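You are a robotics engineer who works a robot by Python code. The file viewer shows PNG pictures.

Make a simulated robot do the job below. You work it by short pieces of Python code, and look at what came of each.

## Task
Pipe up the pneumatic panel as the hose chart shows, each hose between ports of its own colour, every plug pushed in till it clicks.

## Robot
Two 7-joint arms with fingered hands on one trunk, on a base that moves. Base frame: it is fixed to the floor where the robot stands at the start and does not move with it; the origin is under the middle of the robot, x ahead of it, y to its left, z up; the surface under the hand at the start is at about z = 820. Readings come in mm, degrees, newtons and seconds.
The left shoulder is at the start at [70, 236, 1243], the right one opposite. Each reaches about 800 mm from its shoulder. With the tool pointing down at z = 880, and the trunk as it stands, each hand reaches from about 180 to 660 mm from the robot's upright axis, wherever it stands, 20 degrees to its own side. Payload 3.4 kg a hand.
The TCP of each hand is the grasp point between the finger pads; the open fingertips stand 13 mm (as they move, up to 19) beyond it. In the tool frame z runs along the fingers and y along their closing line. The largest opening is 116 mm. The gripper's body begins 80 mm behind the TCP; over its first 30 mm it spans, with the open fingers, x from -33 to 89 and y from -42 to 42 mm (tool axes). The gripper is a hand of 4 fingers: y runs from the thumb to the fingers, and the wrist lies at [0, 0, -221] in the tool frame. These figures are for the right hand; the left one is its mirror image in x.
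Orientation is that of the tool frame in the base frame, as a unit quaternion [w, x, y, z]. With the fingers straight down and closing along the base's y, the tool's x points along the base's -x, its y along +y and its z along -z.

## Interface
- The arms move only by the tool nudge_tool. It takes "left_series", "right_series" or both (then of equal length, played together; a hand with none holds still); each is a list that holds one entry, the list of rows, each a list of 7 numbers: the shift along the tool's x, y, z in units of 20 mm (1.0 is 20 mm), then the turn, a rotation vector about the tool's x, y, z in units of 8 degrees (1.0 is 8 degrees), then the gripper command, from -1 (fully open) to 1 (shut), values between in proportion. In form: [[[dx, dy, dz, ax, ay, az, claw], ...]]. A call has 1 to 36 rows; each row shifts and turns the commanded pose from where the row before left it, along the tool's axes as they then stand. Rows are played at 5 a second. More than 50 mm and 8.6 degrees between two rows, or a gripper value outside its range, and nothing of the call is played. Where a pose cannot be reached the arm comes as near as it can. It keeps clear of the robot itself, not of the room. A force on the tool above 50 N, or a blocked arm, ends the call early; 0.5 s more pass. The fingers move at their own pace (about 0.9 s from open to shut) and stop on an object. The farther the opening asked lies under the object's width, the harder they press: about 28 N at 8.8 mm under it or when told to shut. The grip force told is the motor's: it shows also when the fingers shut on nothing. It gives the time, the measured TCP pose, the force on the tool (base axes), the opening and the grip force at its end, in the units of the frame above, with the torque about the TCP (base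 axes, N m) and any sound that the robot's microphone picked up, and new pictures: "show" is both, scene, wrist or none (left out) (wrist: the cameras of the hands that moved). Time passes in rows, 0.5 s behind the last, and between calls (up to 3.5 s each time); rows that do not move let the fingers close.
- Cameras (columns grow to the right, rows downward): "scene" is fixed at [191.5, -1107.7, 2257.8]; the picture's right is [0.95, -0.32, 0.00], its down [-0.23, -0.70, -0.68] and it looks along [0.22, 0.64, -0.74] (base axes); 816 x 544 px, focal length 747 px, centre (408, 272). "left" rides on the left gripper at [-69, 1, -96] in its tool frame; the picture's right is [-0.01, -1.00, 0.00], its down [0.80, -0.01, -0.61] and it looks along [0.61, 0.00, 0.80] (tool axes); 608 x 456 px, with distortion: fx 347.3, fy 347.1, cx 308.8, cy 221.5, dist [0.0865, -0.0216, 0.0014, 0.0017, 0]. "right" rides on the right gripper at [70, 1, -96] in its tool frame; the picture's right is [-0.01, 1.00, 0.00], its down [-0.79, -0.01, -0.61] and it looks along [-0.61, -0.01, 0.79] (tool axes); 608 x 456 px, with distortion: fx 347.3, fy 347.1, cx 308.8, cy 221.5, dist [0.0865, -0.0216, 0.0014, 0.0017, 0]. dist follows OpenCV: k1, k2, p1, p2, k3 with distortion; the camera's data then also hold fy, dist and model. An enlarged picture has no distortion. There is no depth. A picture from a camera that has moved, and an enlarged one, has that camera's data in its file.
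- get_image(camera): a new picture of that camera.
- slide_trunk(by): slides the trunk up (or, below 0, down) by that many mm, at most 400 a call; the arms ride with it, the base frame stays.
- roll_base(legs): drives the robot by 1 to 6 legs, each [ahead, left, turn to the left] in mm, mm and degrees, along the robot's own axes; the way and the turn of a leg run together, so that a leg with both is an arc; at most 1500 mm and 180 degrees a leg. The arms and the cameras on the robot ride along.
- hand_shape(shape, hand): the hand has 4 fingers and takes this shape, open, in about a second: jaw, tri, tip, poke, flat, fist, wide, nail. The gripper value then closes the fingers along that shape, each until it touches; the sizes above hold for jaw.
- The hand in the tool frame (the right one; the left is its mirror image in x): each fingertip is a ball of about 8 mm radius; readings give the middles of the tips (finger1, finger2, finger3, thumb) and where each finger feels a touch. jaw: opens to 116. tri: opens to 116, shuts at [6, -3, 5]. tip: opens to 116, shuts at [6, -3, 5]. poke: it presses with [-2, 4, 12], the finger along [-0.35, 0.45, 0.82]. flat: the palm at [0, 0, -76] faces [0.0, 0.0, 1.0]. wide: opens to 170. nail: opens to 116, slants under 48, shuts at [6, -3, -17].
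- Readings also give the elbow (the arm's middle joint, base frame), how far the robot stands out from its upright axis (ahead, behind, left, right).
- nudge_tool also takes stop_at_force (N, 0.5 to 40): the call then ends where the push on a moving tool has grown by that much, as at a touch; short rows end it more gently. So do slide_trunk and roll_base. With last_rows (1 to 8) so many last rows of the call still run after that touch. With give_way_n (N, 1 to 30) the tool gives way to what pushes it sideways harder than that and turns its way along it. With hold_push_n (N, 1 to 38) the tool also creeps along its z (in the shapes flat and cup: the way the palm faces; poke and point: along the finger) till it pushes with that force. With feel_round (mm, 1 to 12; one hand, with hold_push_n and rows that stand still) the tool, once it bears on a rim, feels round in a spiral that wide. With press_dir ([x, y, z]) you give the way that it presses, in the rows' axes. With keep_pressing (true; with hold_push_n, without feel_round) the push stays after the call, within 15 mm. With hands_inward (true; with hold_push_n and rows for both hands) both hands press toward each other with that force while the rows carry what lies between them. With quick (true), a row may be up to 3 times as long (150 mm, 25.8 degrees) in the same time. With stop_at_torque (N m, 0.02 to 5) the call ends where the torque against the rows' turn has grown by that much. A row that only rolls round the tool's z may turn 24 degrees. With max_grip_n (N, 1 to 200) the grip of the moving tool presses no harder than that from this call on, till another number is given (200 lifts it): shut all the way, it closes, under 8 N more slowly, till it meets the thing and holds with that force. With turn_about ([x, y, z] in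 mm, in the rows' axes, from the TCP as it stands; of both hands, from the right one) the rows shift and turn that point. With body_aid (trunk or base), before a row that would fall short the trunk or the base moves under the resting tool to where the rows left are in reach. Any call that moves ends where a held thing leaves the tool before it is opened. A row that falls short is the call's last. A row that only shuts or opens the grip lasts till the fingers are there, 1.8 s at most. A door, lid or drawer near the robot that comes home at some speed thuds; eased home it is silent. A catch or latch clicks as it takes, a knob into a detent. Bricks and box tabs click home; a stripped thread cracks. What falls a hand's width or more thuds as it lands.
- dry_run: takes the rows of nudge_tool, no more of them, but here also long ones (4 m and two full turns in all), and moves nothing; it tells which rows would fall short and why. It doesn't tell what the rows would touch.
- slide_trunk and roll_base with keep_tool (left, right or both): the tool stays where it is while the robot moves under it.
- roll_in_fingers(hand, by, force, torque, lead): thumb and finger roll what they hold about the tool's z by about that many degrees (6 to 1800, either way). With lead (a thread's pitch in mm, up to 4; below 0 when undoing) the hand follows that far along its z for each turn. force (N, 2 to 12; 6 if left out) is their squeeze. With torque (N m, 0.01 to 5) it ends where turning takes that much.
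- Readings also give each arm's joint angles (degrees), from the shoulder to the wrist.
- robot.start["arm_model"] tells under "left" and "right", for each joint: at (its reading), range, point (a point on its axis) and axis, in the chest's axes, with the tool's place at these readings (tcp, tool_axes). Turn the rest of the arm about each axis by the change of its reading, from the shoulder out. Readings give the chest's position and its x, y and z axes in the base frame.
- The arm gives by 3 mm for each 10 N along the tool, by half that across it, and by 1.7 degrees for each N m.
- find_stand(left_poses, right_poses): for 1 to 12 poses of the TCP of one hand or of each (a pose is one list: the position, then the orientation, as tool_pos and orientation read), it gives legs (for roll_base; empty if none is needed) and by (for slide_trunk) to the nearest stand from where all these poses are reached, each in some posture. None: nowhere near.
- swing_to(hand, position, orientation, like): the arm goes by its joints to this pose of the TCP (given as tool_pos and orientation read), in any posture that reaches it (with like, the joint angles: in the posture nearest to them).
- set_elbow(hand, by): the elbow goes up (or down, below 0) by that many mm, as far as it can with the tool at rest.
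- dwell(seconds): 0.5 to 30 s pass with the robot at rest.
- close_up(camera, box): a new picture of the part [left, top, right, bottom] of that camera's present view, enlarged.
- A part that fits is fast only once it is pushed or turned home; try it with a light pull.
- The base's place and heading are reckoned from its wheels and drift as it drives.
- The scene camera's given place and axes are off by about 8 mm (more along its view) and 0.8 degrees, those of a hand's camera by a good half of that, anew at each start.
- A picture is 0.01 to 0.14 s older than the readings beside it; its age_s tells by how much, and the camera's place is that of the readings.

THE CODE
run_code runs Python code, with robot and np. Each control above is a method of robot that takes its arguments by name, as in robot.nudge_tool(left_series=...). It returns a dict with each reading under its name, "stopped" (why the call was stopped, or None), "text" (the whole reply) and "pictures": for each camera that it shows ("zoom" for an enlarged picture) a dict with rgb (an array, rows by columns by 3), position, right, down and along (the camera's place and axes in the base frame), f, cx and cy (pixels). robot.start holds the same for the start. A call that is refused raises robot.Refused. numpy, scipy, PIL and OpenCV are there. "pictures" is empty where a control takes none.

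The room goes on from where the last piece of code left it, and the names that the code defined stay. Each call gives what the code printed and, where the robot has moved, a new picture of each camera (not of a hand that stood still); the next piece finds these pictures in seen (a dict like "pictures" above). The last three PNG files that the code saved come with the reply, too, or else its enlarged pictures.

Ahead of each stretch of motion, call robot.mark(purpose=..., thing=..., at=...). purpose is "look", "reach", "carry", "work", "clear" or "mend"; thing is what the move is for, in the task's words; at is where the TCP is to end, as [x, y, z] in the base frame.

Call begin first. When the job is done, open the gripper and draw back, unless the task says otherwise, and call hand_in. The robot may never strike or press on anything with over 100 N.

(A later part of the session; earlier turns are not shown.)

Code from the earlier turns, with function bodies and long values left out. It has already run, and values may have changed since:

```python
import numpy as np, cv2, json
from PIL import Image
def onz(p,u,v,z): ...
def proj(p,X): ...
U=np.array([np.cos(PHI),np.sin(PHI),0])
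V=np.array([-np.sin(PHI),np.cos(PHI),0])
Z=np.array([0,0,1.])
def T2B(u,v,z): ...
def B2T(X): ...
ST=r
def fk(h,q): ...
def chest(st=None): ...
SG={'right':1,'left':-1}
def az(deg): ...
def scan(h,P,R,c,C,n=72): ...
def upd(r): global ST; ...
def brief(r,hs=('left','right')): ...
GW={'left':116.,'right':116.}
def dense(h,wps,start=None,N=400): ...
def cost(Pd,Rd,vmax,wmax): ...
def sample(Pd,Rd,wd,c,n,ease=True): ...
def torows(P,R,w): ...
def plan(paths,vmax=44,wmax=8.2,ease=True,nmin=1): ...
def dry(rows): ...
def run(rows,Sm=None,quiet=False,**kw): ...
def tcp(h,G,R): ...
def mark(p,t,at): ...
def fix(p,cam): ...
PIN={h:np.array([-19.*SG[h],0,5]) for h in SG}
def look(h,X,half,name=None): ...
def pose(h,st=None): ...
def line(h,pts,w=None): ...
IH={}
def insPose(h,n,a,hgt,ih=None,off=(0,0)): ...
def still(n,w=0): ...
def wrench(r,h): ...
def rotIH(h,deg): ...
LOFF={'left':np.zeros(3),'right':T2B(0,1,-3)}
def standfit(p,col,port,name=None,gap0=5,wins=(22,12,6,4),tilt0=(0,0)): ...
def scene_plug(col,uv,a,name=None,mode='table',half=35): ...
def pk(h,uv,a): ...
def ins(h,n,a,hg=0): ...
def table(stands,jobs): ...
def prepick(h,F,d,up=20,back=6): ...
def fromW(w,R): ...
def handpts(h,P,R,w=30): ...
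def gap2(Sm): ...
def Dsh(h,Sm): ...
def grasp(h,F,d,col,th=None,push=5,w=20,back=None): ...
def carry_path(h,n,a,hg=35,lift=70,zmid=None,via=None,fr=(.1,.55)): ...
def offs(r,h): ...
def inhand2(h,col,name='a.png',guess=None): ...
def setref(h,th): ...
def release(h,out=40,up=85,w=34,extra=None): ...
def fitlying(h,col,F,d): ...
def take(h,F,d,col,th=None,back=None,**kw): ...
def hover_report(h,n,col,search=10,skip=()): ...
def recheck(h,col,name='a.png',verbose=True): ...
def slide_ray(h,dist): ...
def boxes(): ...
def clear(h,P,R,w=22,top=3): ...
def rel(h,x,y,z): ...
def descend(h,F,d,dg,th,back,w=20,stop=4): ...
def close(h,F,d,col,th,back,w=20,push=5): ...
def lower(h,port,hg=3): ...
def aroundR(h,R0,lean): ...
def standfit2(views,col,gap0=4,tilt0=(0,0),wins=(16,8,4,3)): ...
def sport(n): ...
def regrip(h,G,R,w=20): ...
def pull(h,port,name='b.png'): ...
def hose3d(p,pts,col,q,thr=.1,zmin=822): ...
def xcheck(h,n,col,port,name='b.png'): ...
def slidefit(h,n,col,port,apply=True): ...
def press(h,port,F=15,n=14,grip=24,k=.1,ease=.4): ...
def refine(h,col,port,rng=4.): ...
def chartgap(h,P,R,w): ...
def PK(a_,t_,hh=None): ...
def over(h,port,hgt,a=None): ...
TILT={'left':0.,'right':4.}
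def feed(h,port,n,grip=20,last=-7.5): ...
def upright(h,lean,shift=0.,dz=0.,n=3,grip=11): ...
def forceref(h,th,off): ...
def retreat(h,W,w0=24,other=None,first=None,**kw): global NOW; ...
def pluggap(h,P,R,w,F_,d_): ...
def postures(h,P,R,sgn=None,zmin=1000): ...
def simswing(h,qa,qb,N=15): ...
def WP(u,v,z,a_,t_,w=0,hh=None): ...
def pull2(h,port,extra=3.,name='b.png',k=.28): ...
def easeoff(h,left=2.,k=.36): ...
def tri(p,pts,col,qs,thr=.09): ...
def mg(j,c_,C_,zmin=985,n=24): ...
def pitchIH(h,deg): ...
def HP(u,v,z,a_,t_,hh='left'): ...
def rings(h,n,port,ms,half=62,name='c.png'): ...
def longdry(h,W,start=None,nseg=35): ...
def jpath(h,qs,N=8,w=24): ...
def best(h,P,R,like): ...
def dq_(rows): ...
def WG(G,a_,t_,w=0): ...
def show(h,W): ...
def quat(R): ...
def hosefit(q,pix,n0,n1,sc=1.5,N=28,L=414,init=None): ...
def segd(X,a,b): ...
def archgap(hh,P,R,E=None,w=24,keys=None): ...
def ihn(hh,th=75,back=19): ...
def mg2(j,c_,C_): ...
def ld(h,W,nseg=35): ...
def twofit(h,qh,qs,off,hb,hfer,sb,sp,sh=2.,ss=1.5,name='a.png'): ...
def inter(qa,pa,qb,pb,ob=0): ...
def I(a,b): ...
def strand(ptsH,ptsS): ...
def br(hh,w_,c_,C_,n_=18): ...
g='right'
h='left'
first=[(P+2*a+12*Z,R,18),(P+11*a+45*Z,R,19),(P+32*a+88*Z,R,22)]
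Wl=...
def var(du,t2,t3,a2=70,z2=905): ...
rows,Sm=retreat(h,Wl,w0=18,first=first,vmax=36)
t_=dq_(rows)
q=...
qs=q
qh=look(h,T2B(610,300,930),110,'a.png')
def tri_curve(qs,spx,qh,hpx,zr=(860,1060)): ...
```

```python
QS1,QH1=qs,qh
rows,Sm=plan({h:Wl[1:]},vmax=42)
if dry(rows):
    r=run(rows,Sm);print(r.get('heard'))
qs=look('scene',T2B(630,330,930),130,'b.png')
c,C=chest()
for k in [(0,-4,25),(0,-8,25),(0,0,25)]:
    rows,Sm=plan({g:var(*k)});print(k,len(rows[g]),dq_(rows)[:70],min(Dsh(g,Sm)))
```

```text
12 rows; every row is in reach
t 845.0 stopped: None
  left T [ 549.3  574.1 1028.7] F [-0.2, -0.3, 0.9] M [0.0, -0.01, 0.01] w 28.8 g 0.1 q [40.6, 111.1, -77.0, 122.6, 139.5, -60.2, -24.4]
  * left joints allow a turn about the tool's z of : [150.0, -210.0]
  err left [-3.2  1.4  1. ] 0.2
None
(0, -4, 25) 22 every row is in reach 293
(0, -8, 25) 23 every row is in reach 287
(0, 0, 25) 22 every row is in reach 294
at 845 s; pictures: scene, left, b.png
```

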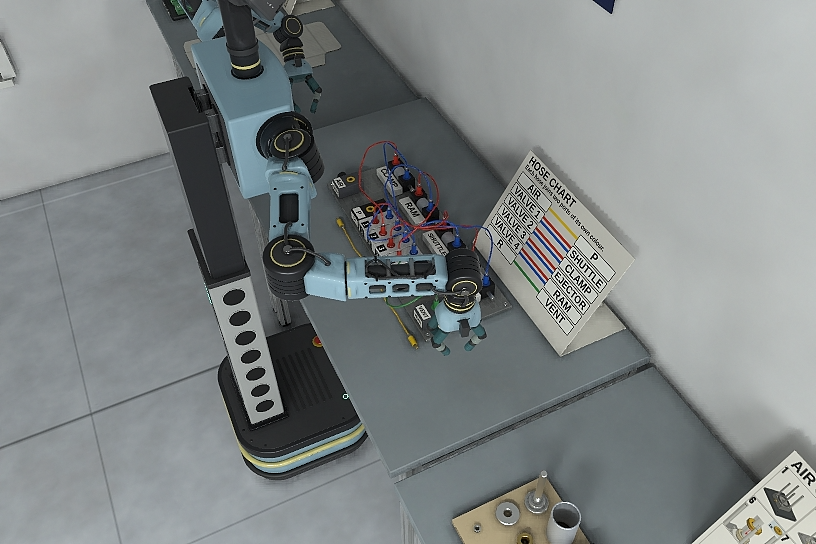

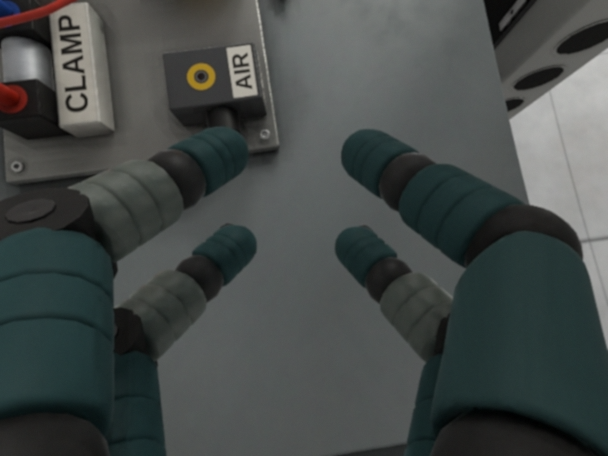

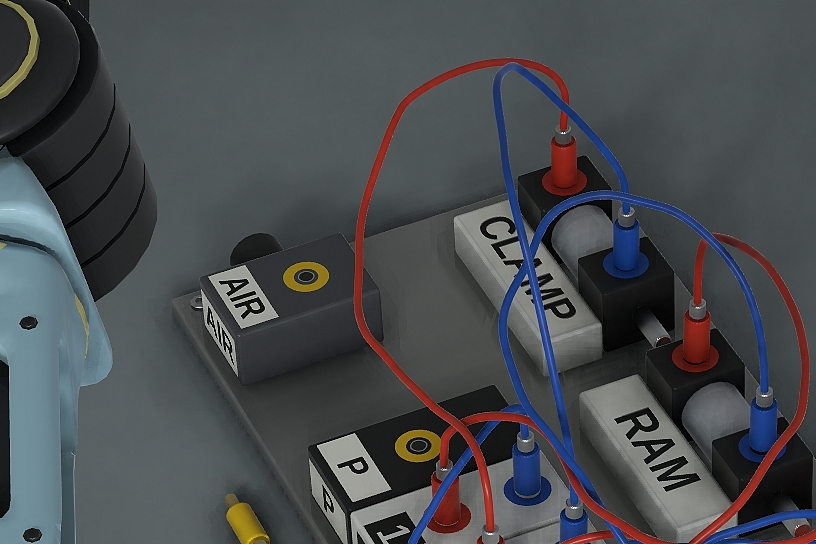

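```python
h='right';col='y'
rows,Sm=plan({h:var(0,-4,25)})
print([B2T(p_).round().tolist() for p_ in Sm[h][0]])
mark('reach','yellow hose plug',Sm[h][0][-1])
r=run({h:rows[h][:13]})
print(dq_({h:rows[h][13:]}))
q=look('scene',T2B(520,-30,860),170,'b.png')
```

```text
[[524.0, -344.0, 1056.0], [511.0, -338.0, 1037.0], [487.0, -323.0, 1004.0], [463.0, -303.0, 973.0], [438.0, -279.0, 947.0], [412.0, -252.0, 924.0], [395.0, -216.0, 909.0], [397.0, -188.0, 911.0], [402.0, -161.0, 915.0], [408.0, -136.0, 921.0], [414.0, -110.0, 926.0], [419.0, -86.0, 931.0], [424.0, -63.0, 937.0], [429.0, -39.0, 942.0], [435.0, -11.0, 945.0], [441.0, 27.0, 944.0], [446.0, 70.0, 939.0], [452.0, 113.0, 933.0], [459.0, 156.0, 927.0], [470.0, 198.0, 920.0], [486.0, 238.0, 913.0], [500.0, 267.0, 908.0], [508.0, 282.0, 905.0]]
t 848.3 stopped: None
  right T [427.6 -37.5 941.1] F [-0.2, -0.3, 0.0] M [-0.01, 0.04, 0.01] w 29.1 g 0.0 q [79.2, 138.8, -143.0, 125.3, 137.4, -41.0, -37.9]
  * right joints allow a turn about the tool's z of : [230.0, -140.0]
right hand would fall short: row 1, 2, 3, 4, 5, 6, 7, 8, 9 (row 1: joint 3, 5 at its end (1 is at the shoulder); short by 4.0 mm and 1.0 degrees; anot
at 848 s; pictures: scene, right, b.png
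```

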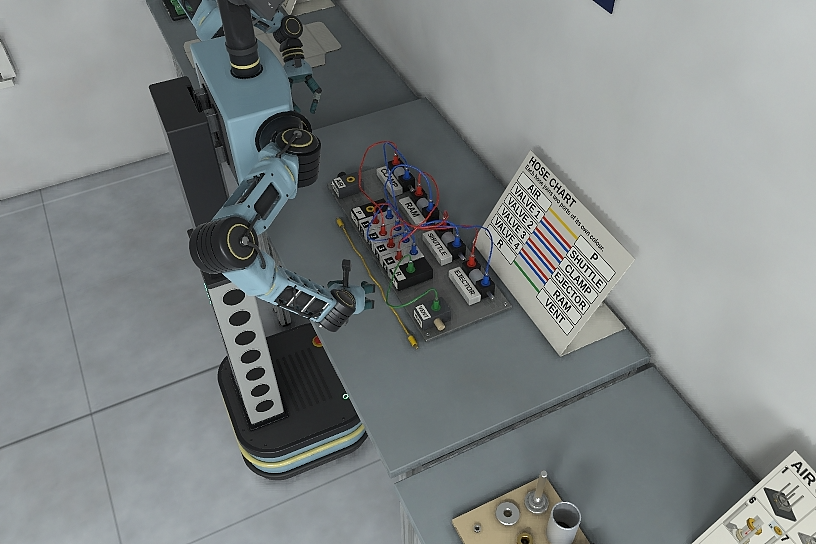

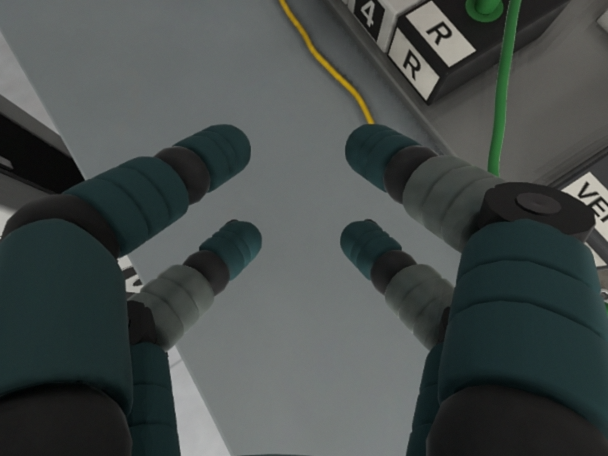

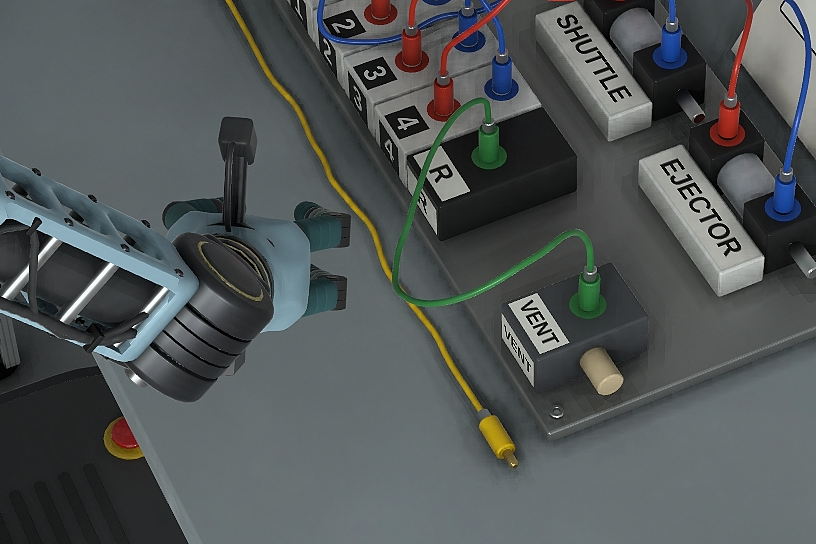

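```python
c,C=chest();P,R=pose(h);qa=np.array(ST['right_joint angles']);print(B2T(np.array(ST['right_elbow'])))
o,D=scan(h,P,R,c,C,36)
for x in o:
    if x[1][2]<0:print(int(x[0]),x[1].round().astype(int).tolist(),B2T(x[2]).round())
res=[]
for (u_,v_,z_,a_,t_) in [(435,0,926,55,63),(430,80,925,52,70),(440,170,915,50,75),(462,170,905,50,75),(420,170,930,50,75),(400,120,930,55,70),(470,240,900,48,75)]:
    w_=WP(u_,v_,z_,a_,t_,28,g);o,D=scan(g,w_[0],w_[1],c,C,36)
    o=[x for x in o if x[1][5]>0 and x[1][4]>0 and x[1][2]<0 and x[0]>10 and x[2][2]>985]
    for x in o:
        s=simswing(g,qa,x[1],13);Pn=np.array([k[0] for k in s])
        res.append((min(k[1][0] for k in s),min(k[2] for k in s),int(np.linalg.norm(np.diff(Pn,axis=0),axis=1).sum()),int(Pn[:,0].max()),(u_,v_,z_),int(x[0]),x[1].round().astype(int).tolist()))
for x in sorted(res,key=lambda x:-x[0])[:24]:print(x)
```

```text
[ 154.3 -157.  1329.2]
10 [60, 124, -136, 126, -10, 32, 116] [ 218. -204. 1362.]
6 [70, 131, -141, 126, 152, -35, -49] [ 184. -184. 1347.]
6 [70, 131, -141, 126, -28, 35, 131] [ 184. -184. 1347.]
4 [79, 138, -143, 126, 138, -40, -38] [ 155. -160. 1328.]
4 [79, 138, -143, 126, -42, 40, 142] [ 155. -160. 1328.]
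1 [86, 145, -143, 126, 127, -46, -29] [ 131. -133. 1306.]
1 [86, 145, -143, 126, -53, 46, 151] [ 131. -133. 1306.]
4 [-62, 120, -47, 126, -110, -60, -125] [ 460. -220. 1353.]
4 [-62, 120, -47, 126, 69, 60, 55] [ 460. -220. 1353.]
18 [-46, 115, -58, 126, -118, -53, -121] [ 421. -231. 1366.]
18 [-46, 115, -58, 126, 62, 53, 59] [ 421. -231. 1366.]
18 [-23, 111, -75, 126, -127, -46, -115] [ 380. -236. 1375.]
18 [-23, 111, -75, 126, 53, 46, 65] [ 380. -236. 1375.]
18 [3, 110, -96, 126, -139, -39, -106] [ 338. -236. 1379.]
18 [3, 110, -96, 126, 41, 39, 74] [ 338. -236. 1379.]
10 [28, 112, -115, 126, -154, -35, -95] [ 296. -231. 1378.]
18 [28, 112, -115, 126, 26, 35, 86] [ 296. -231. 1378.]
18 [47, 117, -129, 126, 9, 32, 100] [ 256. -220. 1372.]
(105, 836, 359, 424, (400, 120, 930), 16, [15, 83, -120, 128, 57, 48, 42])
(93, 825, 413, 426, (420, 170, 930), 18, [1, 72, -105, 126, 65, 51, 33])
(91, 827, 452, 424, (420, 170, 930), 18, [-29, 72, -72, 126, 56, 43, 39])
(91, 824, 474, 424, (420, 170, 930), 13, [-52, 67, -47, 126, 44, 37, 47])
(87, 821, 379, 432, (420, 170, 930), 16, [24, 68, -131, 126, 72, 59, 29])
(79, 870, 419, 457, (435, 0, 926), 21, [-8, 101, -88, 123, 45, 49, 69])
(77, 852, 352, 458, (435, 0, 926), 21, [34, 104, -124, 123, 33, 44, 78])
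(77, 820, 448, 440, (440, 170, 915), 20, [-18, 70, -80, 123, 59, 43, 40])
(76, 875, 496, 461, (435, 0, 926), 18, [-47, 104, -53, 123, 54, 56, 62])
(74, 819, 411, 446, (440, 170, 915), 20, [9, 70, -110, 123, 68, 51, 34])
(74, 819, 471, 440, (440, 170, 915), 20, [-41, 67, -55, 123, 48, 36, 47])
(70, 815, 381, 452, (440, 170, 915), 14, [30, 65, -133, 123, 75, 59, 31])
(70, 817, 484, 440, (440, 170, 915), 10, [-56, 60, -37, 123, 33, 31, 59])
(66, 803, 507, 470, (470, 240, 900), 23, [-42, 46, -48, 120, 43, 21, 45])
(64, 805, 494, 470, (470, 240, 900), 24, [-31, 52, -61, 120, 60, 27, 32])
(61, 800, 527, 470, (470, 240, 900), 15, [-51, 40, -38, 120, 16, 17, 67])
(59, 804, 484, 470, (470, 240, 900), 24, [-17, 55, -76, 120, 71, 35, 25])
(57, 817, 439, 463, (462, 170, 905), 22, [-3, 70, -92, 121, 64, 44, 40])
(57, 816, 465, 462, (462, 170, 905), 22, [-28, 68, -65, 121, 54, 37, 46])
(55, 816, 480, 462, (462, 170, 905), 20, [-45, 62, -45, 121, 40, 31, 56])
(53, 815, 404, 469, (462, 170, 905), 22, [21, 67, -118, 121, 73, 52, 35])
(51, 803, 470, 470, (470, 240, 900), 24, [-1, 56, -94, 120, 79, 43, 22])
(43, 802, 456, 471, (470, 240, 900), 24, [14, 54, -111, 120, 86, 51, 21])
(36, 801, 444, 480, (470, 240, 900), 21, [27, 50, -125, 120, 92, 59, 20])
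at 848 s; pictures: none, as the robot has not moved
```

```python
res=[]
for (u_,v_,z_,a_,t_) in [(430,40,935,55,55),(430,60,945,55,60),(430,100,950,52,65),(440,130,960,52,70),(440,100,920,52,55),(450,140,925,52,55),(450,140,940,52,62),(460,180,935,50,60)]:
    w_=WP(u_,v_,z_,a_,t_,28,g);o,D=scan(g,w_[0],w_[1],c,C,36)
    o=[x for x in o if x[1][5]>0 and x[1][4]>0 and x[1][2]<0 and x[0]>10 and x[2][2]>985]
    for x in o:
        s=simswing(g,qa,x[1],13);Pn=np.array([k[0] for k in s])
        res.append((int(min(Pn[0,2],Pn[-1,2])-Pn[:,2].min()),min(k[1][0] for k in s),min(k[2] for k in s),int(np.linalg.norm(np.diff(Pn,axis=0),axis=1).sum()),int(Pn[:,0].max()),(u_,v_,z_,a_,t_),int(x[0]),x[1].round().astype(int).tolist()))
for x in sorted(res,key=lambda x:x[0])[:30]:print(x)
```

```text
at 848 s; pictures: none, as the robot has not moved
```

```python
res=[]
for (u_,v_,z_,a_,t_) in [(435,0,926,55,63),(445,20,925,55,68),(450,50,925,55,72),(455,80,925,52,75),(460,120,930,52,78),(470,160,935,50,80),(490,230,935,48,80),(470,30,935,55,70)]:
    w_=WP(u_,v_,z_,a_,t_,28,g);o,D=scan(g,w_[0],w_[1],c,C,36)
    o=[x for x in o if x[1][5]>0 and x[1][4]>0 and x[1][2]<0 and x[0]>10 and x[2][2]>985]
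    for x in o:
        s=simswing(g,qa,x[1],13);Pn=np.array([k[0] for k in s])
        res.append((int(min(Pn[0,2],Pn[-1,2])-Pn[:,2].min()),min(k[1][0] for k in s),min(k[2] for k in s),int(np.linalg.norm(np.diff(Pn,axis=0),axis=1).sum()),int(Pn[:,0].max()),(u_,v_,z_,a_,t_),int(x[0]),x[1].round().astype(int).tolist()))
for x in sorted(res,key=lambda x:x[0])[:30]:print(x)
```

```text
(38, 76, 875, 496, 461, (435, 0, 926, 55, 63), 18, [-47, 104, -53, 123, 54, 56, 62])
(41, 45, 873, 510, 494, (470, 30, 935, 55, 70), 21, [-44, 99, -49, 122, 50, 53, 67])
(47, 79, 870, 419, 457, (435, 0, 926, 55, 63), 21, [-8, 101, -88, 123, 45, 49, 69])
(48, 61, 866, 498, 473, (445, 20, 925, 55, 68), 23, [-42, 98, -54, 121, 49, 54, 65])
(62, 52, 856, 394, 490, (470, 30, 935, 55, 70), 21, [24, 97, -112, 122, 39, 47, 75])
(66, 77, 852, 352, 458, (435, 0, 926, 55, 63), 21, [34, 104, -124, 123, 33, 44, 78])
(68, 66, 849, 378, 468, (445, 20, 925, 55, 68), 23, [28, 98, -120, 121, 38, 49, 73])
(70, 51, 844, 485, 476, (455, 80, 925, 52, 75), 22, [-39, 85, -54, 121, 46, 50, 62])
(77, 55, 837, 456, 473, (460, 120, 930, 52, 78), 21, [-15, 80, -79, 122, 49, 48, 56])
(81, 45, 834, 496, 474, (460, 120, 930, 52, 78), 13, [-52, 75, -38, 122, 38, 42, 64])
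(84, 54, 831, 448, 474, (470, 160, 935, 50, 80), 20, [-8, 74, -86, 124, 57, 47, 47])
(86, 56, 828, 379, 474, (460, 120, 930, 52, 78), 17, [32, 78, -129, 122, 59, 55, 49])
(86, 50, 830, 481, 470, (470, 160, 935, 50, 80), 20, [-36, 70, -55, 124, 46, 40, 54])
(87, 51, 827, 405, 479, (470, 160, 935, 50, 80), 20, [23, 71, -119, 124, 65, 54, 41])
(89, 44, 826, 495, 471, (470, 160, 935, 50, 80), 13, [-53, 64, -36, 124, 32, 35, 65])
(94, 35, 820, 443, 490, (490, 230, 935, 48, 80), 19, [17, 59, -111, 124, 81, 51, 25])
(94, 42, 821, 461, 489, (490, 230, 935, 48, 80), 19, [-1, 60, -91, 124, 74, 43, 28])
(94, 48, 821, 479, 489, (490, 230, 935, 48, 80), 19, [-19, 59, -72, 124, 64, 35, 33])
(95, 29, 819, 429, 498, (490, 230, 935, 48, 80), 19, [32, 54, -127, 124, 87, 59, 24])
(96, 54, 819, 494, 489, (490, 230, 935, 48, 80), 19, [-34, 55, -55, 124, 52, 28, 41])
(98, 56, 817, 510, 489, (490, 230, 935, 48, 80), 19, [-45, 49, -43, 124, 33, 22, 56])
(102, 50, 815, 535, 489, (490, 230, 935, 48, 80), 12, [-53, 42, -33, 124, 6, 19, 79])
at 848 s; pictures: none, as the robot has not moved
```

```python
qs=look('scene',T2B(520,-30,860),170,'b.png');ph=fix(robot.get_image(camera=h)['pictures'][h],h)
GH=tri_curve(qs,[(470,102),(445,128),(425,165),(410,210),(399,250)],ph,[(530,-60),(515,0),(506,60),(500,120),(494,170),(488,250),(485,330)],zr=(824,990))
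w_=WP(435,0,926,55,63,28,g);qb=best(g,w_[0],w_[1],np.array([-8,101,-88,123,45,49,69]))
for f in np.linspace(0,1,11):
    p_,r_,pts,_=fk(g,qa*(1-f)+qb*f);Pw=c+C@p_;Rw=C@r_;X,rad=handpts(g,Pw,Rw,28);X=np.array([B2T(x) for x in X]);i=(X[:,0]+rad).argmax()
    print(B2T(Pw).round(),'front',X[i].round(),int(X[i,0]+rad[i]),'zmin',int((X[:,2]-rad).min()))
```

```text
(470, 102) [591.7  28.9 926. ] 26.0
(445, 128) [561.7   2.9 941. ] 0.6
(425, 165) [537.9 -17.8 939. ] 0.4
(410, 210) [515.6 -42.9 934. ] 1.1
(399, 250) [498.4 -63.2 927. ] 0.4
[424. -38. 941.] front [458. -77. 976.] 470 zmin 914
[397. -86. 913.] front [ 436. -118.  950.] 448 zmin 890
[ 382. -132.  900.] front [ 425. -158.  938.] 437 zmin 879
[ 382. -170.  895.] front [ 425. -189.  936.] 437 zmin 874
[ 395. -192.  894.] front [ 437. -207.  938.] 449 zmin 873
[ 414. -195.  894.] front [ 454. -208.  942.] 466 zmin 871
[ 435. -179.  895.] front [ 470. -192.  945.] 482 zmin 870
[ 451. -145.  897.] front [ 482. -163.  949.] 494 zmin 870
[457. -99. 905.] front [ 486. -125.  954.] 498 zmin 876
[452. -47. 920.] front [480. -83. 963.] 492 zmin 891
[437.   3. 945.] front [466. -42. 977.] 478 zmin 918
at 848 s; pictures: b.png
```

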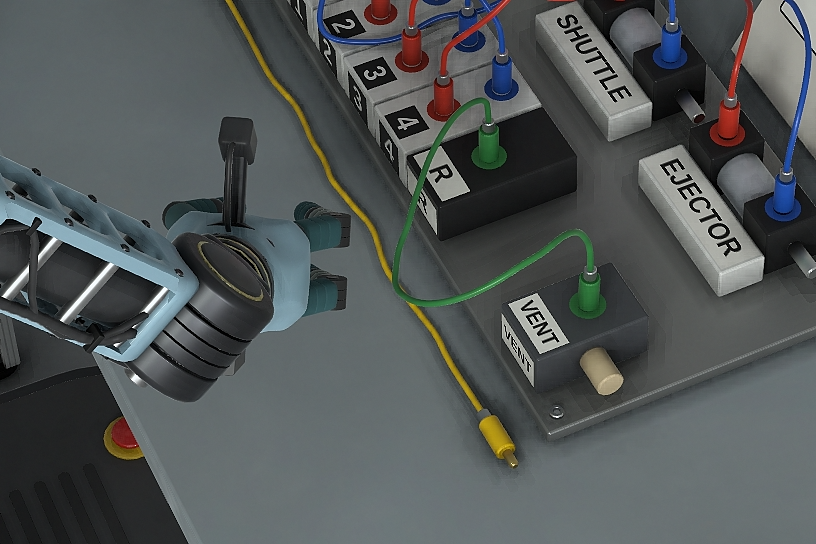

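```python
for (u_,v_,z_,a_,t_) in [(400,0,926,55,63),(390,10,920,55,63),(390,20,915,55,65)]:
  w_=WP(u_,v_,z_,a_,t_,28,g);o,D=scan(g,w_[0],w_[1],c,C,72)
  o=[x for x in o if x[1][5]>0 and x[1][4]>0 and x[1][2]<0 and x[0]>14 and -30<x[1][0]<25]
  for x in o:
    fr=[];zm=[];tz=[];PP_=[]
    for f in np.linspace(0,1,15):
        p_,r_,pts,_=fk(g,qa*(1-f)+x[1]*f);Pw=c+C@p_;Rw=C@r_;X,rad=handpts(g,Pw,Rw,28);X=np.array([B2T(y) for y in X]);fr.append((X[:,0]+rad).max());zm.append((X[:,2]-rad).min());tz.append(Pw[2]);PP_.append(Pw)
    print((u_,v_,z_),int(x[0]),x[1].round().astype(int).tolist(),'front',int(max(fr[2:])),'zmin',int(min(zm)),'dip',int(min(tz[0],tz[-1])-min(tz)),'len',int(np.linalg.norm(np.diff(PP_,axis=0),axis=1).sum()))
```

```text
(400, 0, 926) 22 [-28, 100, -76, 121, 48, 56, 61] front 474 zmin 867 dip 47 len 448
(400, 0, 926) 22 [-2, 100, -99, 121, 43, 53, 65] front 468 zmin 861 dip 55 len 403
(400, 0, 926) 22 [21, 102, -120, 121, 38, 50, 69] front 466 zmin 852 dip 66 len 366
(390, 10, 920) 22 [-8, 98, -95, 121, 46, 53, 61] front 461 zmin 856 dip 57 len 408
(390, 10, 920) 22 [21, 99, -122, 121, 40, 50, 64] front 456 zmin 846 dip 69 len 358
(390, 20, 915) 24 [16, 95, -118, 119, 43, 53, 62] front 458 zmin 842 dip 67 len 375
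at 848 s; pictures: none, as the robot has not moved
```

```python
w_=WP(400,0,926,55,63,28,g)
try:
    r=upd(robot.swing_to(hand='right',position=[float(x) for x in w_[0]],orientation=quat(w_[1]),like=[-28,100,-76,121,48,56,61]));brief(r,['right']);print(r.get('heard'))
except robot.Refused as e:print('refused',e)
c,C=chest()
W=[WP(440,130,910,52,72,28,g),WP(480,235,893,48,75,28,g),WP(508,282,882,48,75,28,g)]
rows,Sm=plan({h:W});print(len(rows[h]),dq_(rows))
```

```text
t 852.1 stopped: None
  right T [402.8   4.  944.8] F [0.1, 0.2, 0.1] M [0.03, 0.0, 0.01] w 29.1 g 0.1 q [-28.2, 100.0, -76.5, 120.9, 48.0, 56.4, 60.5]
None
9 every row is in reach
at 852 s; pictures: scene, right
```

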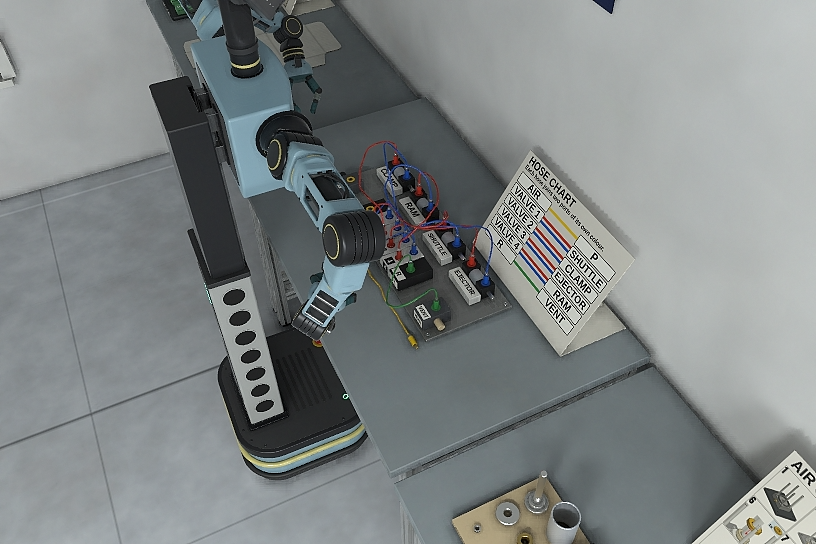

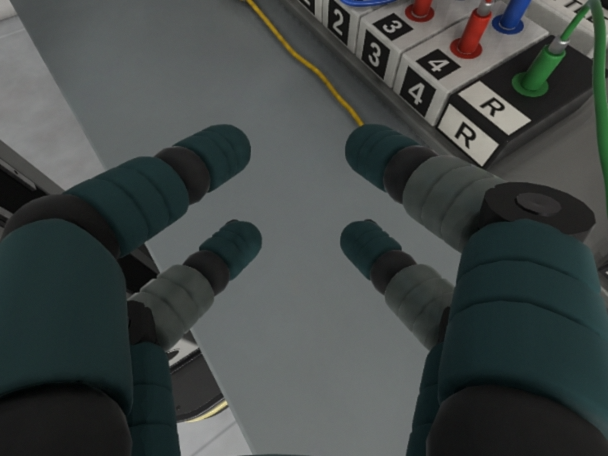

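```python
r=run(rows,Sm);print(r.get('heard'))
F,d=fitlying(h,col,T2B(527,320,826),az(89))
```

```text
t 854.8 stopped: None
  right T [507.7 281.3 900.6] F [0.7, 0.7, 0.7] M [0.0, 0.02, -0.01] w 29.1 g 0.1 q [-22.0, 42.3, -64.6, 113.0, 69.1, 23.7, 24.4]
  * right joints allow a turn about the tool's z of : [150.0, -310.0]
  err right [ 1.3  1.4 -0.5] 0.1
None
  table [528.8 319.1 826. ] 88.6 (86, 37)
  free5 [528.4 318.6 826.8] 89.6 pitch 2.5 (90, 38)
  free  [528.6 318.9 826.3] 88.6 (86, 37)
at 855 s; pictures: scene, right, a.png
```

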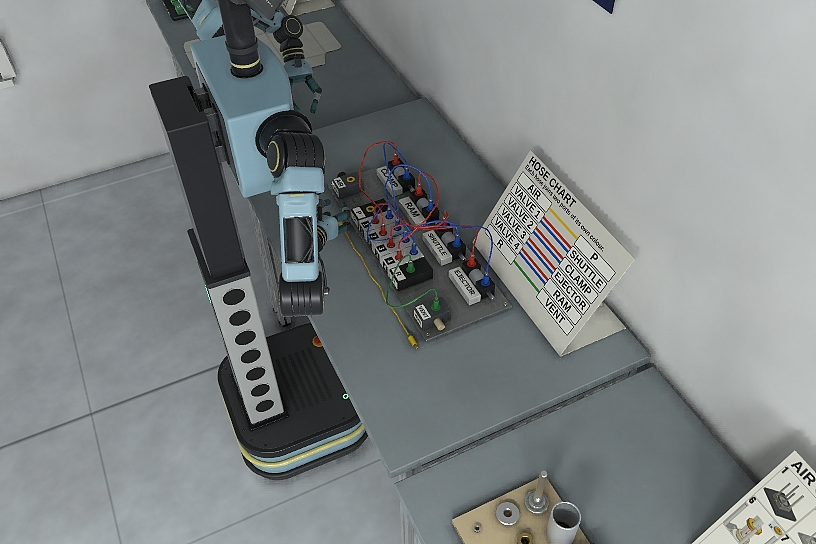

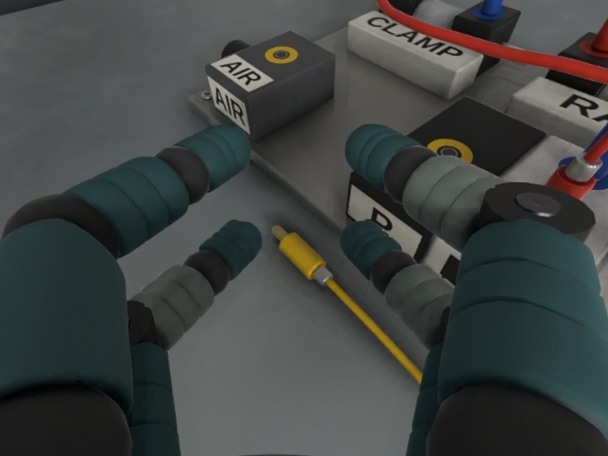

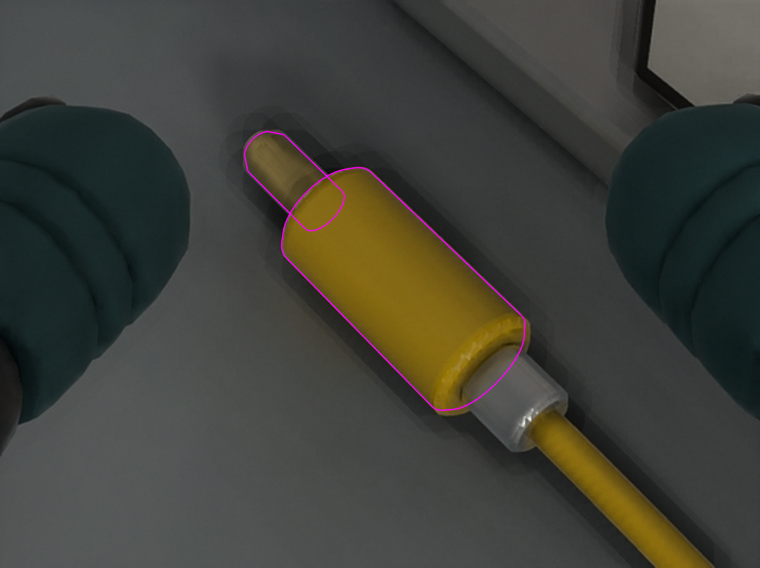

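```python
ph=fix(robot.get_image(camera=h)['pictures'][h],h)
qs=look('scene',T2B(630,330,930),130,'b.png')
RH=tri_curve(qs,[(487,490),(480,450),(460,425),(430,402),(400,372),(372,342),(359,310),(358,260),(365,205),(380,150)],ph,[(680,85),(608,76),(550,62),(490,46),(440,33),(405,19),(385,7),(378,-5),(376,-40)],zr=(870,1040))
qz=look(h,T2B(548,300,828),45,'a.png')
im=cv2.resize(qz['rgb'],None,fx=1.5,fy=1.5,interpolation=cv2.INTER_CUBIC)
for u_,z_,cl in((548,828,(255,0,255)),(548,820,(0,255,255)),(557,869,(0,255,0)),(557,828,(0,255,0))):
    H=np.array([proj(qz,T2B(u_,v_,z_)) for v_ in ((250,360) if u_<550 else (250,306))]);cv2.polylines(im,[np.round((H+.5)*1.5*16-8).astype(np.int32)],False,cl,1,cv2.LINE_AA,4)
Image.fromarray(im).save('a.png')
```

```text
(487, 490) [609.8 205.5 902. ] 97.2
(480, 450) [612.  216.7 917. ] 41.7
(460, 425) [605.8 224.2 929. ] 5.4
(430, 402) [600.  244.8 929. ] 1.0
(400, 372) [596.6 271.1 928. ] 0.4
(372, 342) [594.  297.4 927. ] 0.3
(359, 310) [598.3 322.2 926. ] 0.2
(358, 260) [607.9 343.7 937. ] 0.9
(365, 205) [629. 383. 934.] 38.1
(380, 150) [ 603.4  296.1 1039. ] 36.3
at 855 s; pictures: b.png, a.png
```

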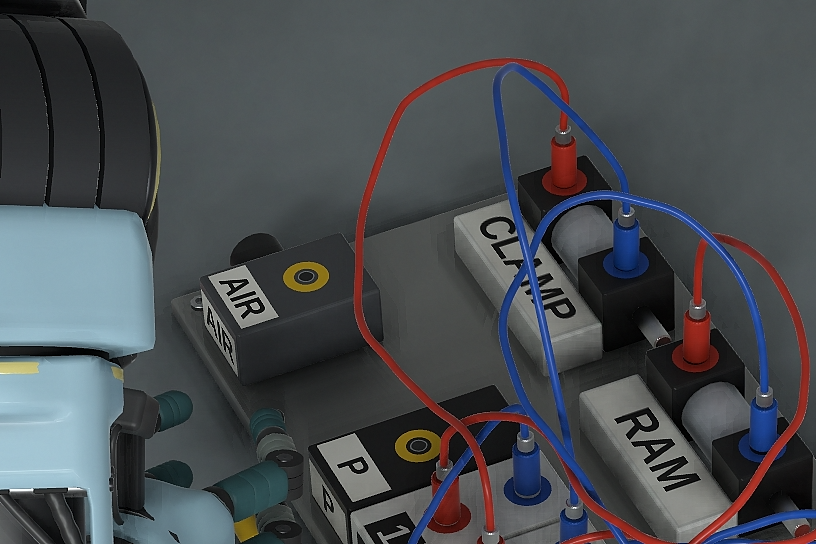

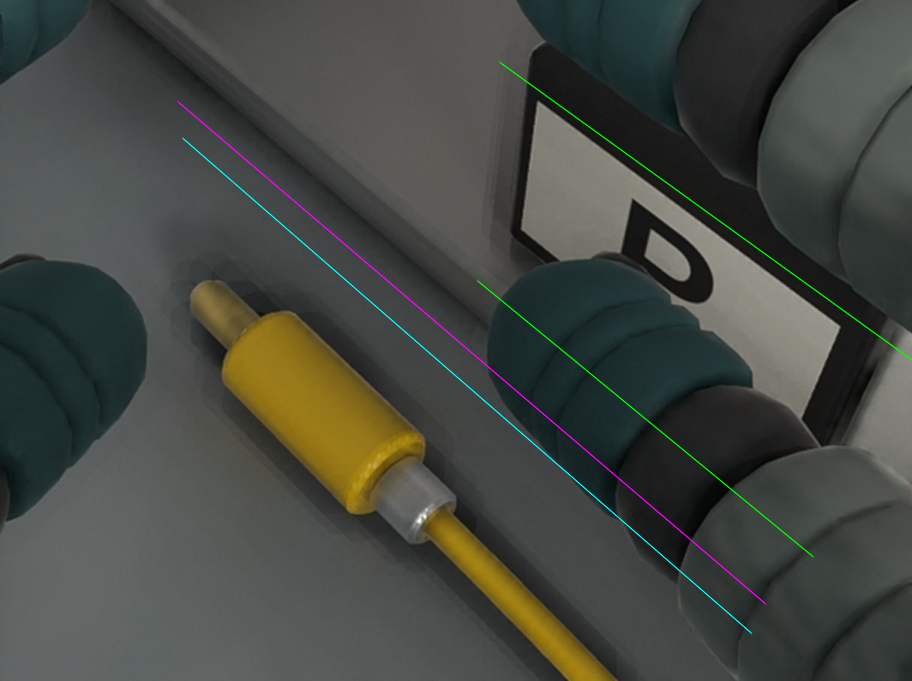

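```python
Rp=PK(48,75,h);G=T2B(528,303,829.8);T0=tcp(h,G,Rp)
rows,Sm=line(h,[(T0+36*Z-10*az(48),Rp,28),(T0+20*Z-2*az(48),Rp,28),(T0+10*Z,Rp,28),(T0+4*Z,Rp,28),(T0,Rp,28)])
if dry(rows):
    r=run(rows,quiet=True,stop_at_force=4)
    P,R=pose(h);print('  pinch err',B2T(P+R@PIN[h]-G),r[h+'_ft_force'],r[h+'_torque'],r['stopped'],r.get(h+'_touch'),r[h+'_joint angles'])
```

```text
5 rows; every row is in reach
  pinch err [-2.1 -1.3 -0.5] [0.5, 0.5, 0.2] [0.03, -0.02, -0.02] None None [-13.1, 34.6, -70.2, 97.8, 62.9, 26.8, 34.8]
at 858 s; pictures: scene, right
```

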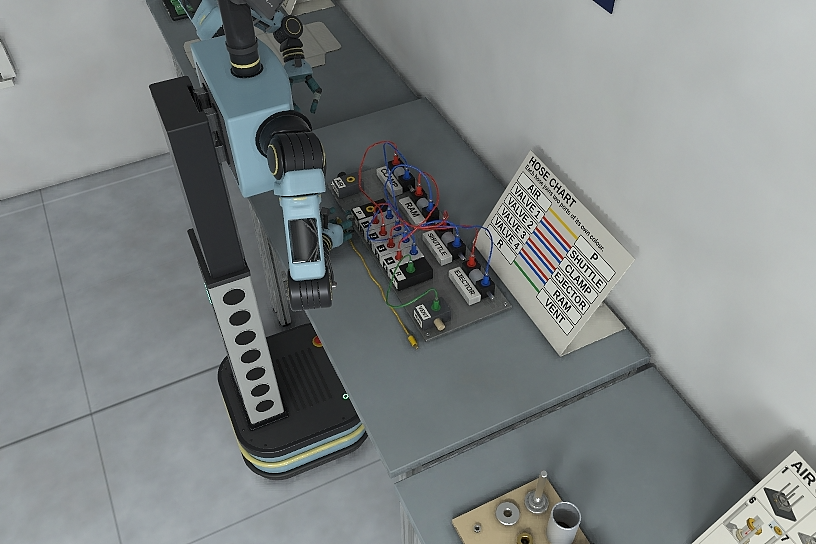

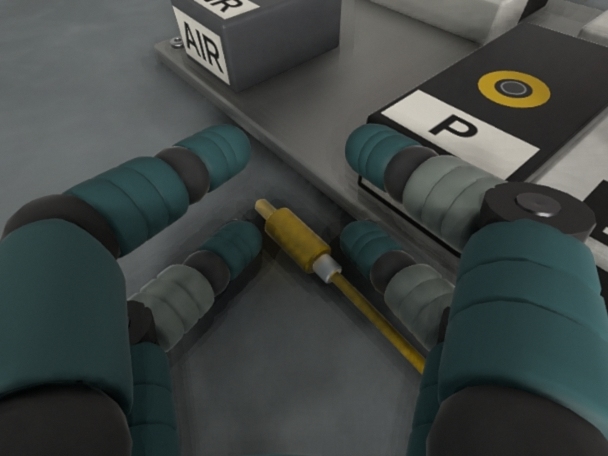

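```python
W=[WP(518,307,829.8,57,75,26,h),WP(502,304,829.8,73,75,24,h),WP(486,298,829.8,87,75,23,h)]
rows,Sm=plan({h:W},vmax=9,wmax=6.5)
print([clear(h,p_,r_,w_,1)[0][:2] for p_,r_,w_ in zip(*Sm[h])])
if dry(rows):
    mark('work','yellow hose plug away from the valve block',Sm[h][0][-1])
    r=run(rows,Sm,stop_at_force=6)
    P,R=pose(h);q=look(h,P+R@PIN[h]+8*az(87),30,'b.png')
```

```text
[(1, 'plate'), (2, 'plate'), (2, 'valves'), (3, 'valves'), (4, 'plate'), (5, 'plate'), (7, 'plate'), (9, 'plate'), (10, 'plate')]
8 rows; every row is in reach
t 860.9 stopped: None
  right T [486.4 295.7 847.7] F [-0.2, 0.1, 0.0] M [-0.01, 0.01, 0.01] w 23.4 g 0.0 q [34.5, 40.8, -114.1, 96.2, 33.4, 26.1, 81.8]
  * right joints allow a turn about the tool's z of : [110.0, -320.0]
  err right [ 0.2 -0.9 -0.2] 0.2
at 861 s; pictures: scene, right, b.png
```

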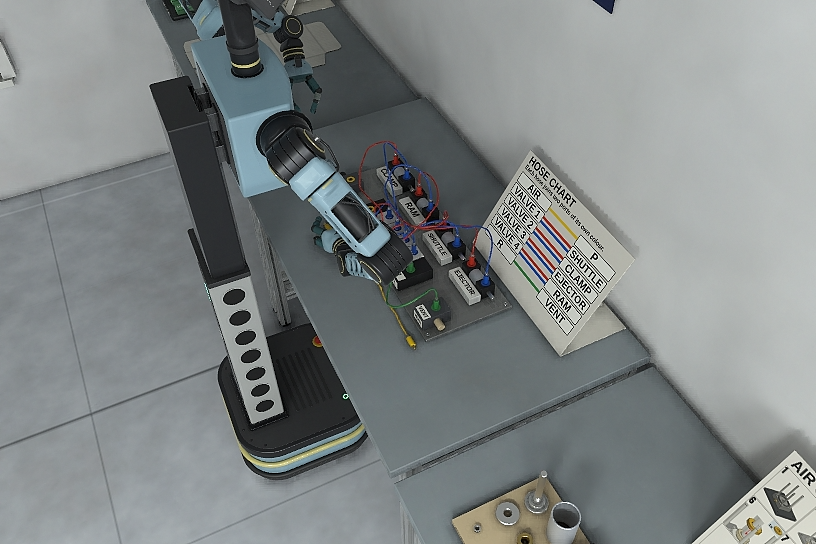

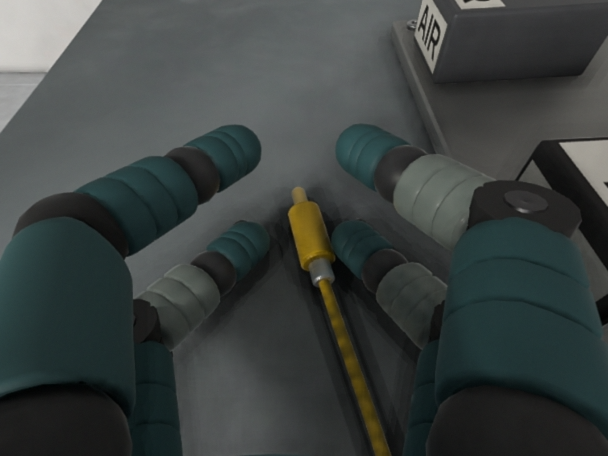

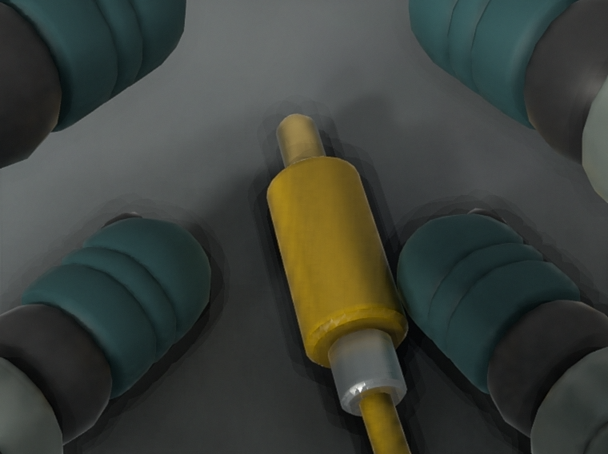

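```python
F,d=fitlying(h,col,T2B(487,316,826),az(99))
P,R=pose(h);e=P+R@PIN[h]-F;print(B2T(P+R@PIN[h]),'behind',-e@d,'side',e@np.cross(Z,d),B2T(np.array(ST['right_elbow'])))
```

```text
table [487.8 316.1 826. ] 99.4 (55, 31)
  free5 [487.8 314.  828.3] 99.5 pitch 0.7 (86, 31)
  free  [487.8 313.8 828.5] 99.5 (84, 31)
[486.2 297.1 829.6] behind 16.889516493638723 side 4.502053166610931 [ 468.6 -131.1 1123.2]
at 861 s; pictures: a.png
```

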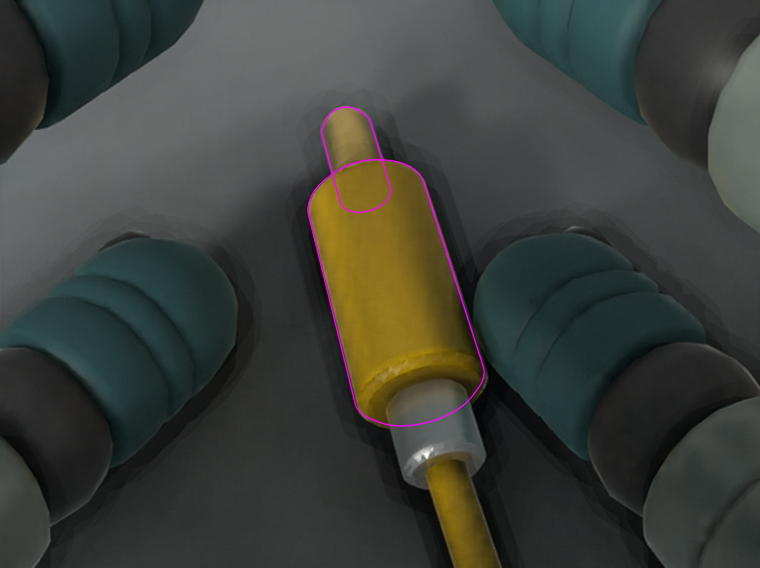

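```python
th=np.radians(75);back=18.5
F_=F+3*np.cross(Z,d);F_[2]=826.5
mark('reach','yellow hose plug',tcp(h,F_-back*d+2.5*Z,pose(h)[1]))
r=close(h,F_,d,col,th,back,w=20,push=6)
print(IH[h])
```

```text
t 863.5 stopped: None
  right T [487.7 295.1 846.6] F [-0.2, 0.0, 5.4] M [0.03, 0.0, -0.02] w 0.1 g 12.3 q [34.6, 40.6, -114.4, 95.5, 33.2, 26.8, 82.2]
  * left_mean force : [0.0, 0.02, -0.1]
  * right_mean force : [0.14, -0.89, 5.41]
  * right_touch : [None, [-19.9, 7.3, 5.0], [-20.0, -7.7, 7.0], None]
  * right joints allow a turn about the tool's z of : [110.0, -320.0]
  touch offset -0.9 -> axis offset -2.6 (toward camera +), z 6.0, sep 11.9
  pinch [485.9 295.8 826.3] behind by lying fit 18.2, above axis -0.2 [[19.2, 8.0, 4.7], [-18.7, 11.7, 5.1], [-19.1, -12.1, 4.9], [19.1, -3.3, 4.3]]
in hand F [-13.6  -2.6  22.2] theta 74.8 yaw -6.0 pinch behind 18.1 off-axis [-0.6  0.7  0.2] (53, 27)
  ref [-14.9  -2.6  23.9] theta 74.9 offset -1.0 behind 19.5
(array([-14.9,  -2.6,  23.9]), array([ 0.3, -0.1,  1. ]))
at 863 s; pictures: scene, right, a.png
```

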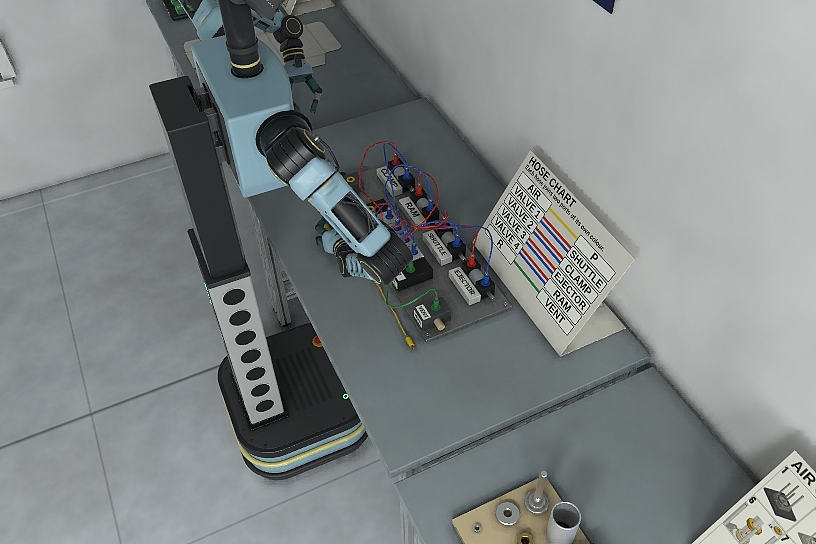

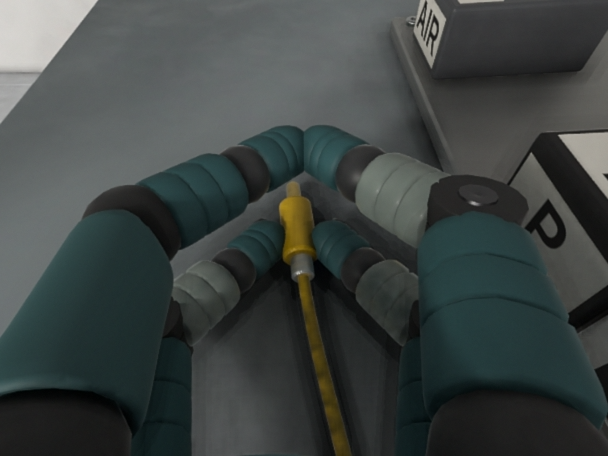

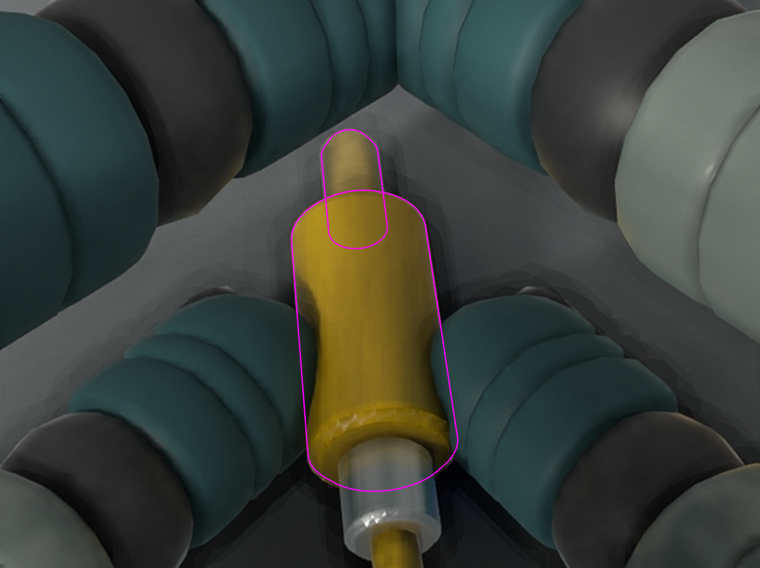

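```python
n='P';c,C=chest()
Fb,db=scene_plug('y',(517,-146),-88)
for uv in((490,30),(495,10),(485,60),(500,-10)):print(uv,mg2(HP(*uv,829,-80,75,'left'),c,C))
P,R=pose(h);LOFF[h]=np.zeros(3);TILT[h]=0
Pi,Ri=insPose(h,n,90,20)
W1=[(P+10*Z,R,0),WP(455,325,855,95,73,0,h),WP(415,395,870,104,70,0,h),WP(398,475,882,107,66,0,h)]
W2=[WP(450,440,925,108,42,0,h),WP(505,370,940,102,14,0,h),(Pi-75*U+10*V+8*Z,Ri,0),(Pi,Ri,0)]
def dboth(h,W,**kw):
    rows,Sm=plan({h:W},**kw);o='left' if h=='right' else 'right'
    if len(rows[h])>36:
        Pd,Rd,wd=dense(h,W,None);cc=cost(Pd,Rd,44,8.2);rows={h:torows(*sample(Pd,Rd,wd,cc,35,False))}
    print(len(rows[h]),dq_(rows)[:110],'|| both:',dq_({h:rows[h],o:still(len(rows[h]),GW[o])})[:110],min(Dsh(h,Sm)),max(Dsh(h,Sm)));return rows,Sm
rows,Sm=dboth(h,W1+W2);NOW={k:pose(k) for k in SG};print(gap2(Sm))
rows,Sm=dboth(h,W1)
```

```text
scene plug [ 514.9 -159.5  826.5] az -90.6 dz 0.00 (91, 35)
(490, 30) 26
(495, 10) 22
(485, 60) 32
(500, -10) 17
19 every row is in reach || both: every row is in reach 369 440
[294, 281, 255, 230, 199, 168, 143, 127, 112, 108, 112, 109, 107, 106, 109, 115, 118, 120, 122, 126]
7 every row is in reach || both: every row is in reach 397 433
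at 863 s; pictures: scene, 4208_zoom.png
```

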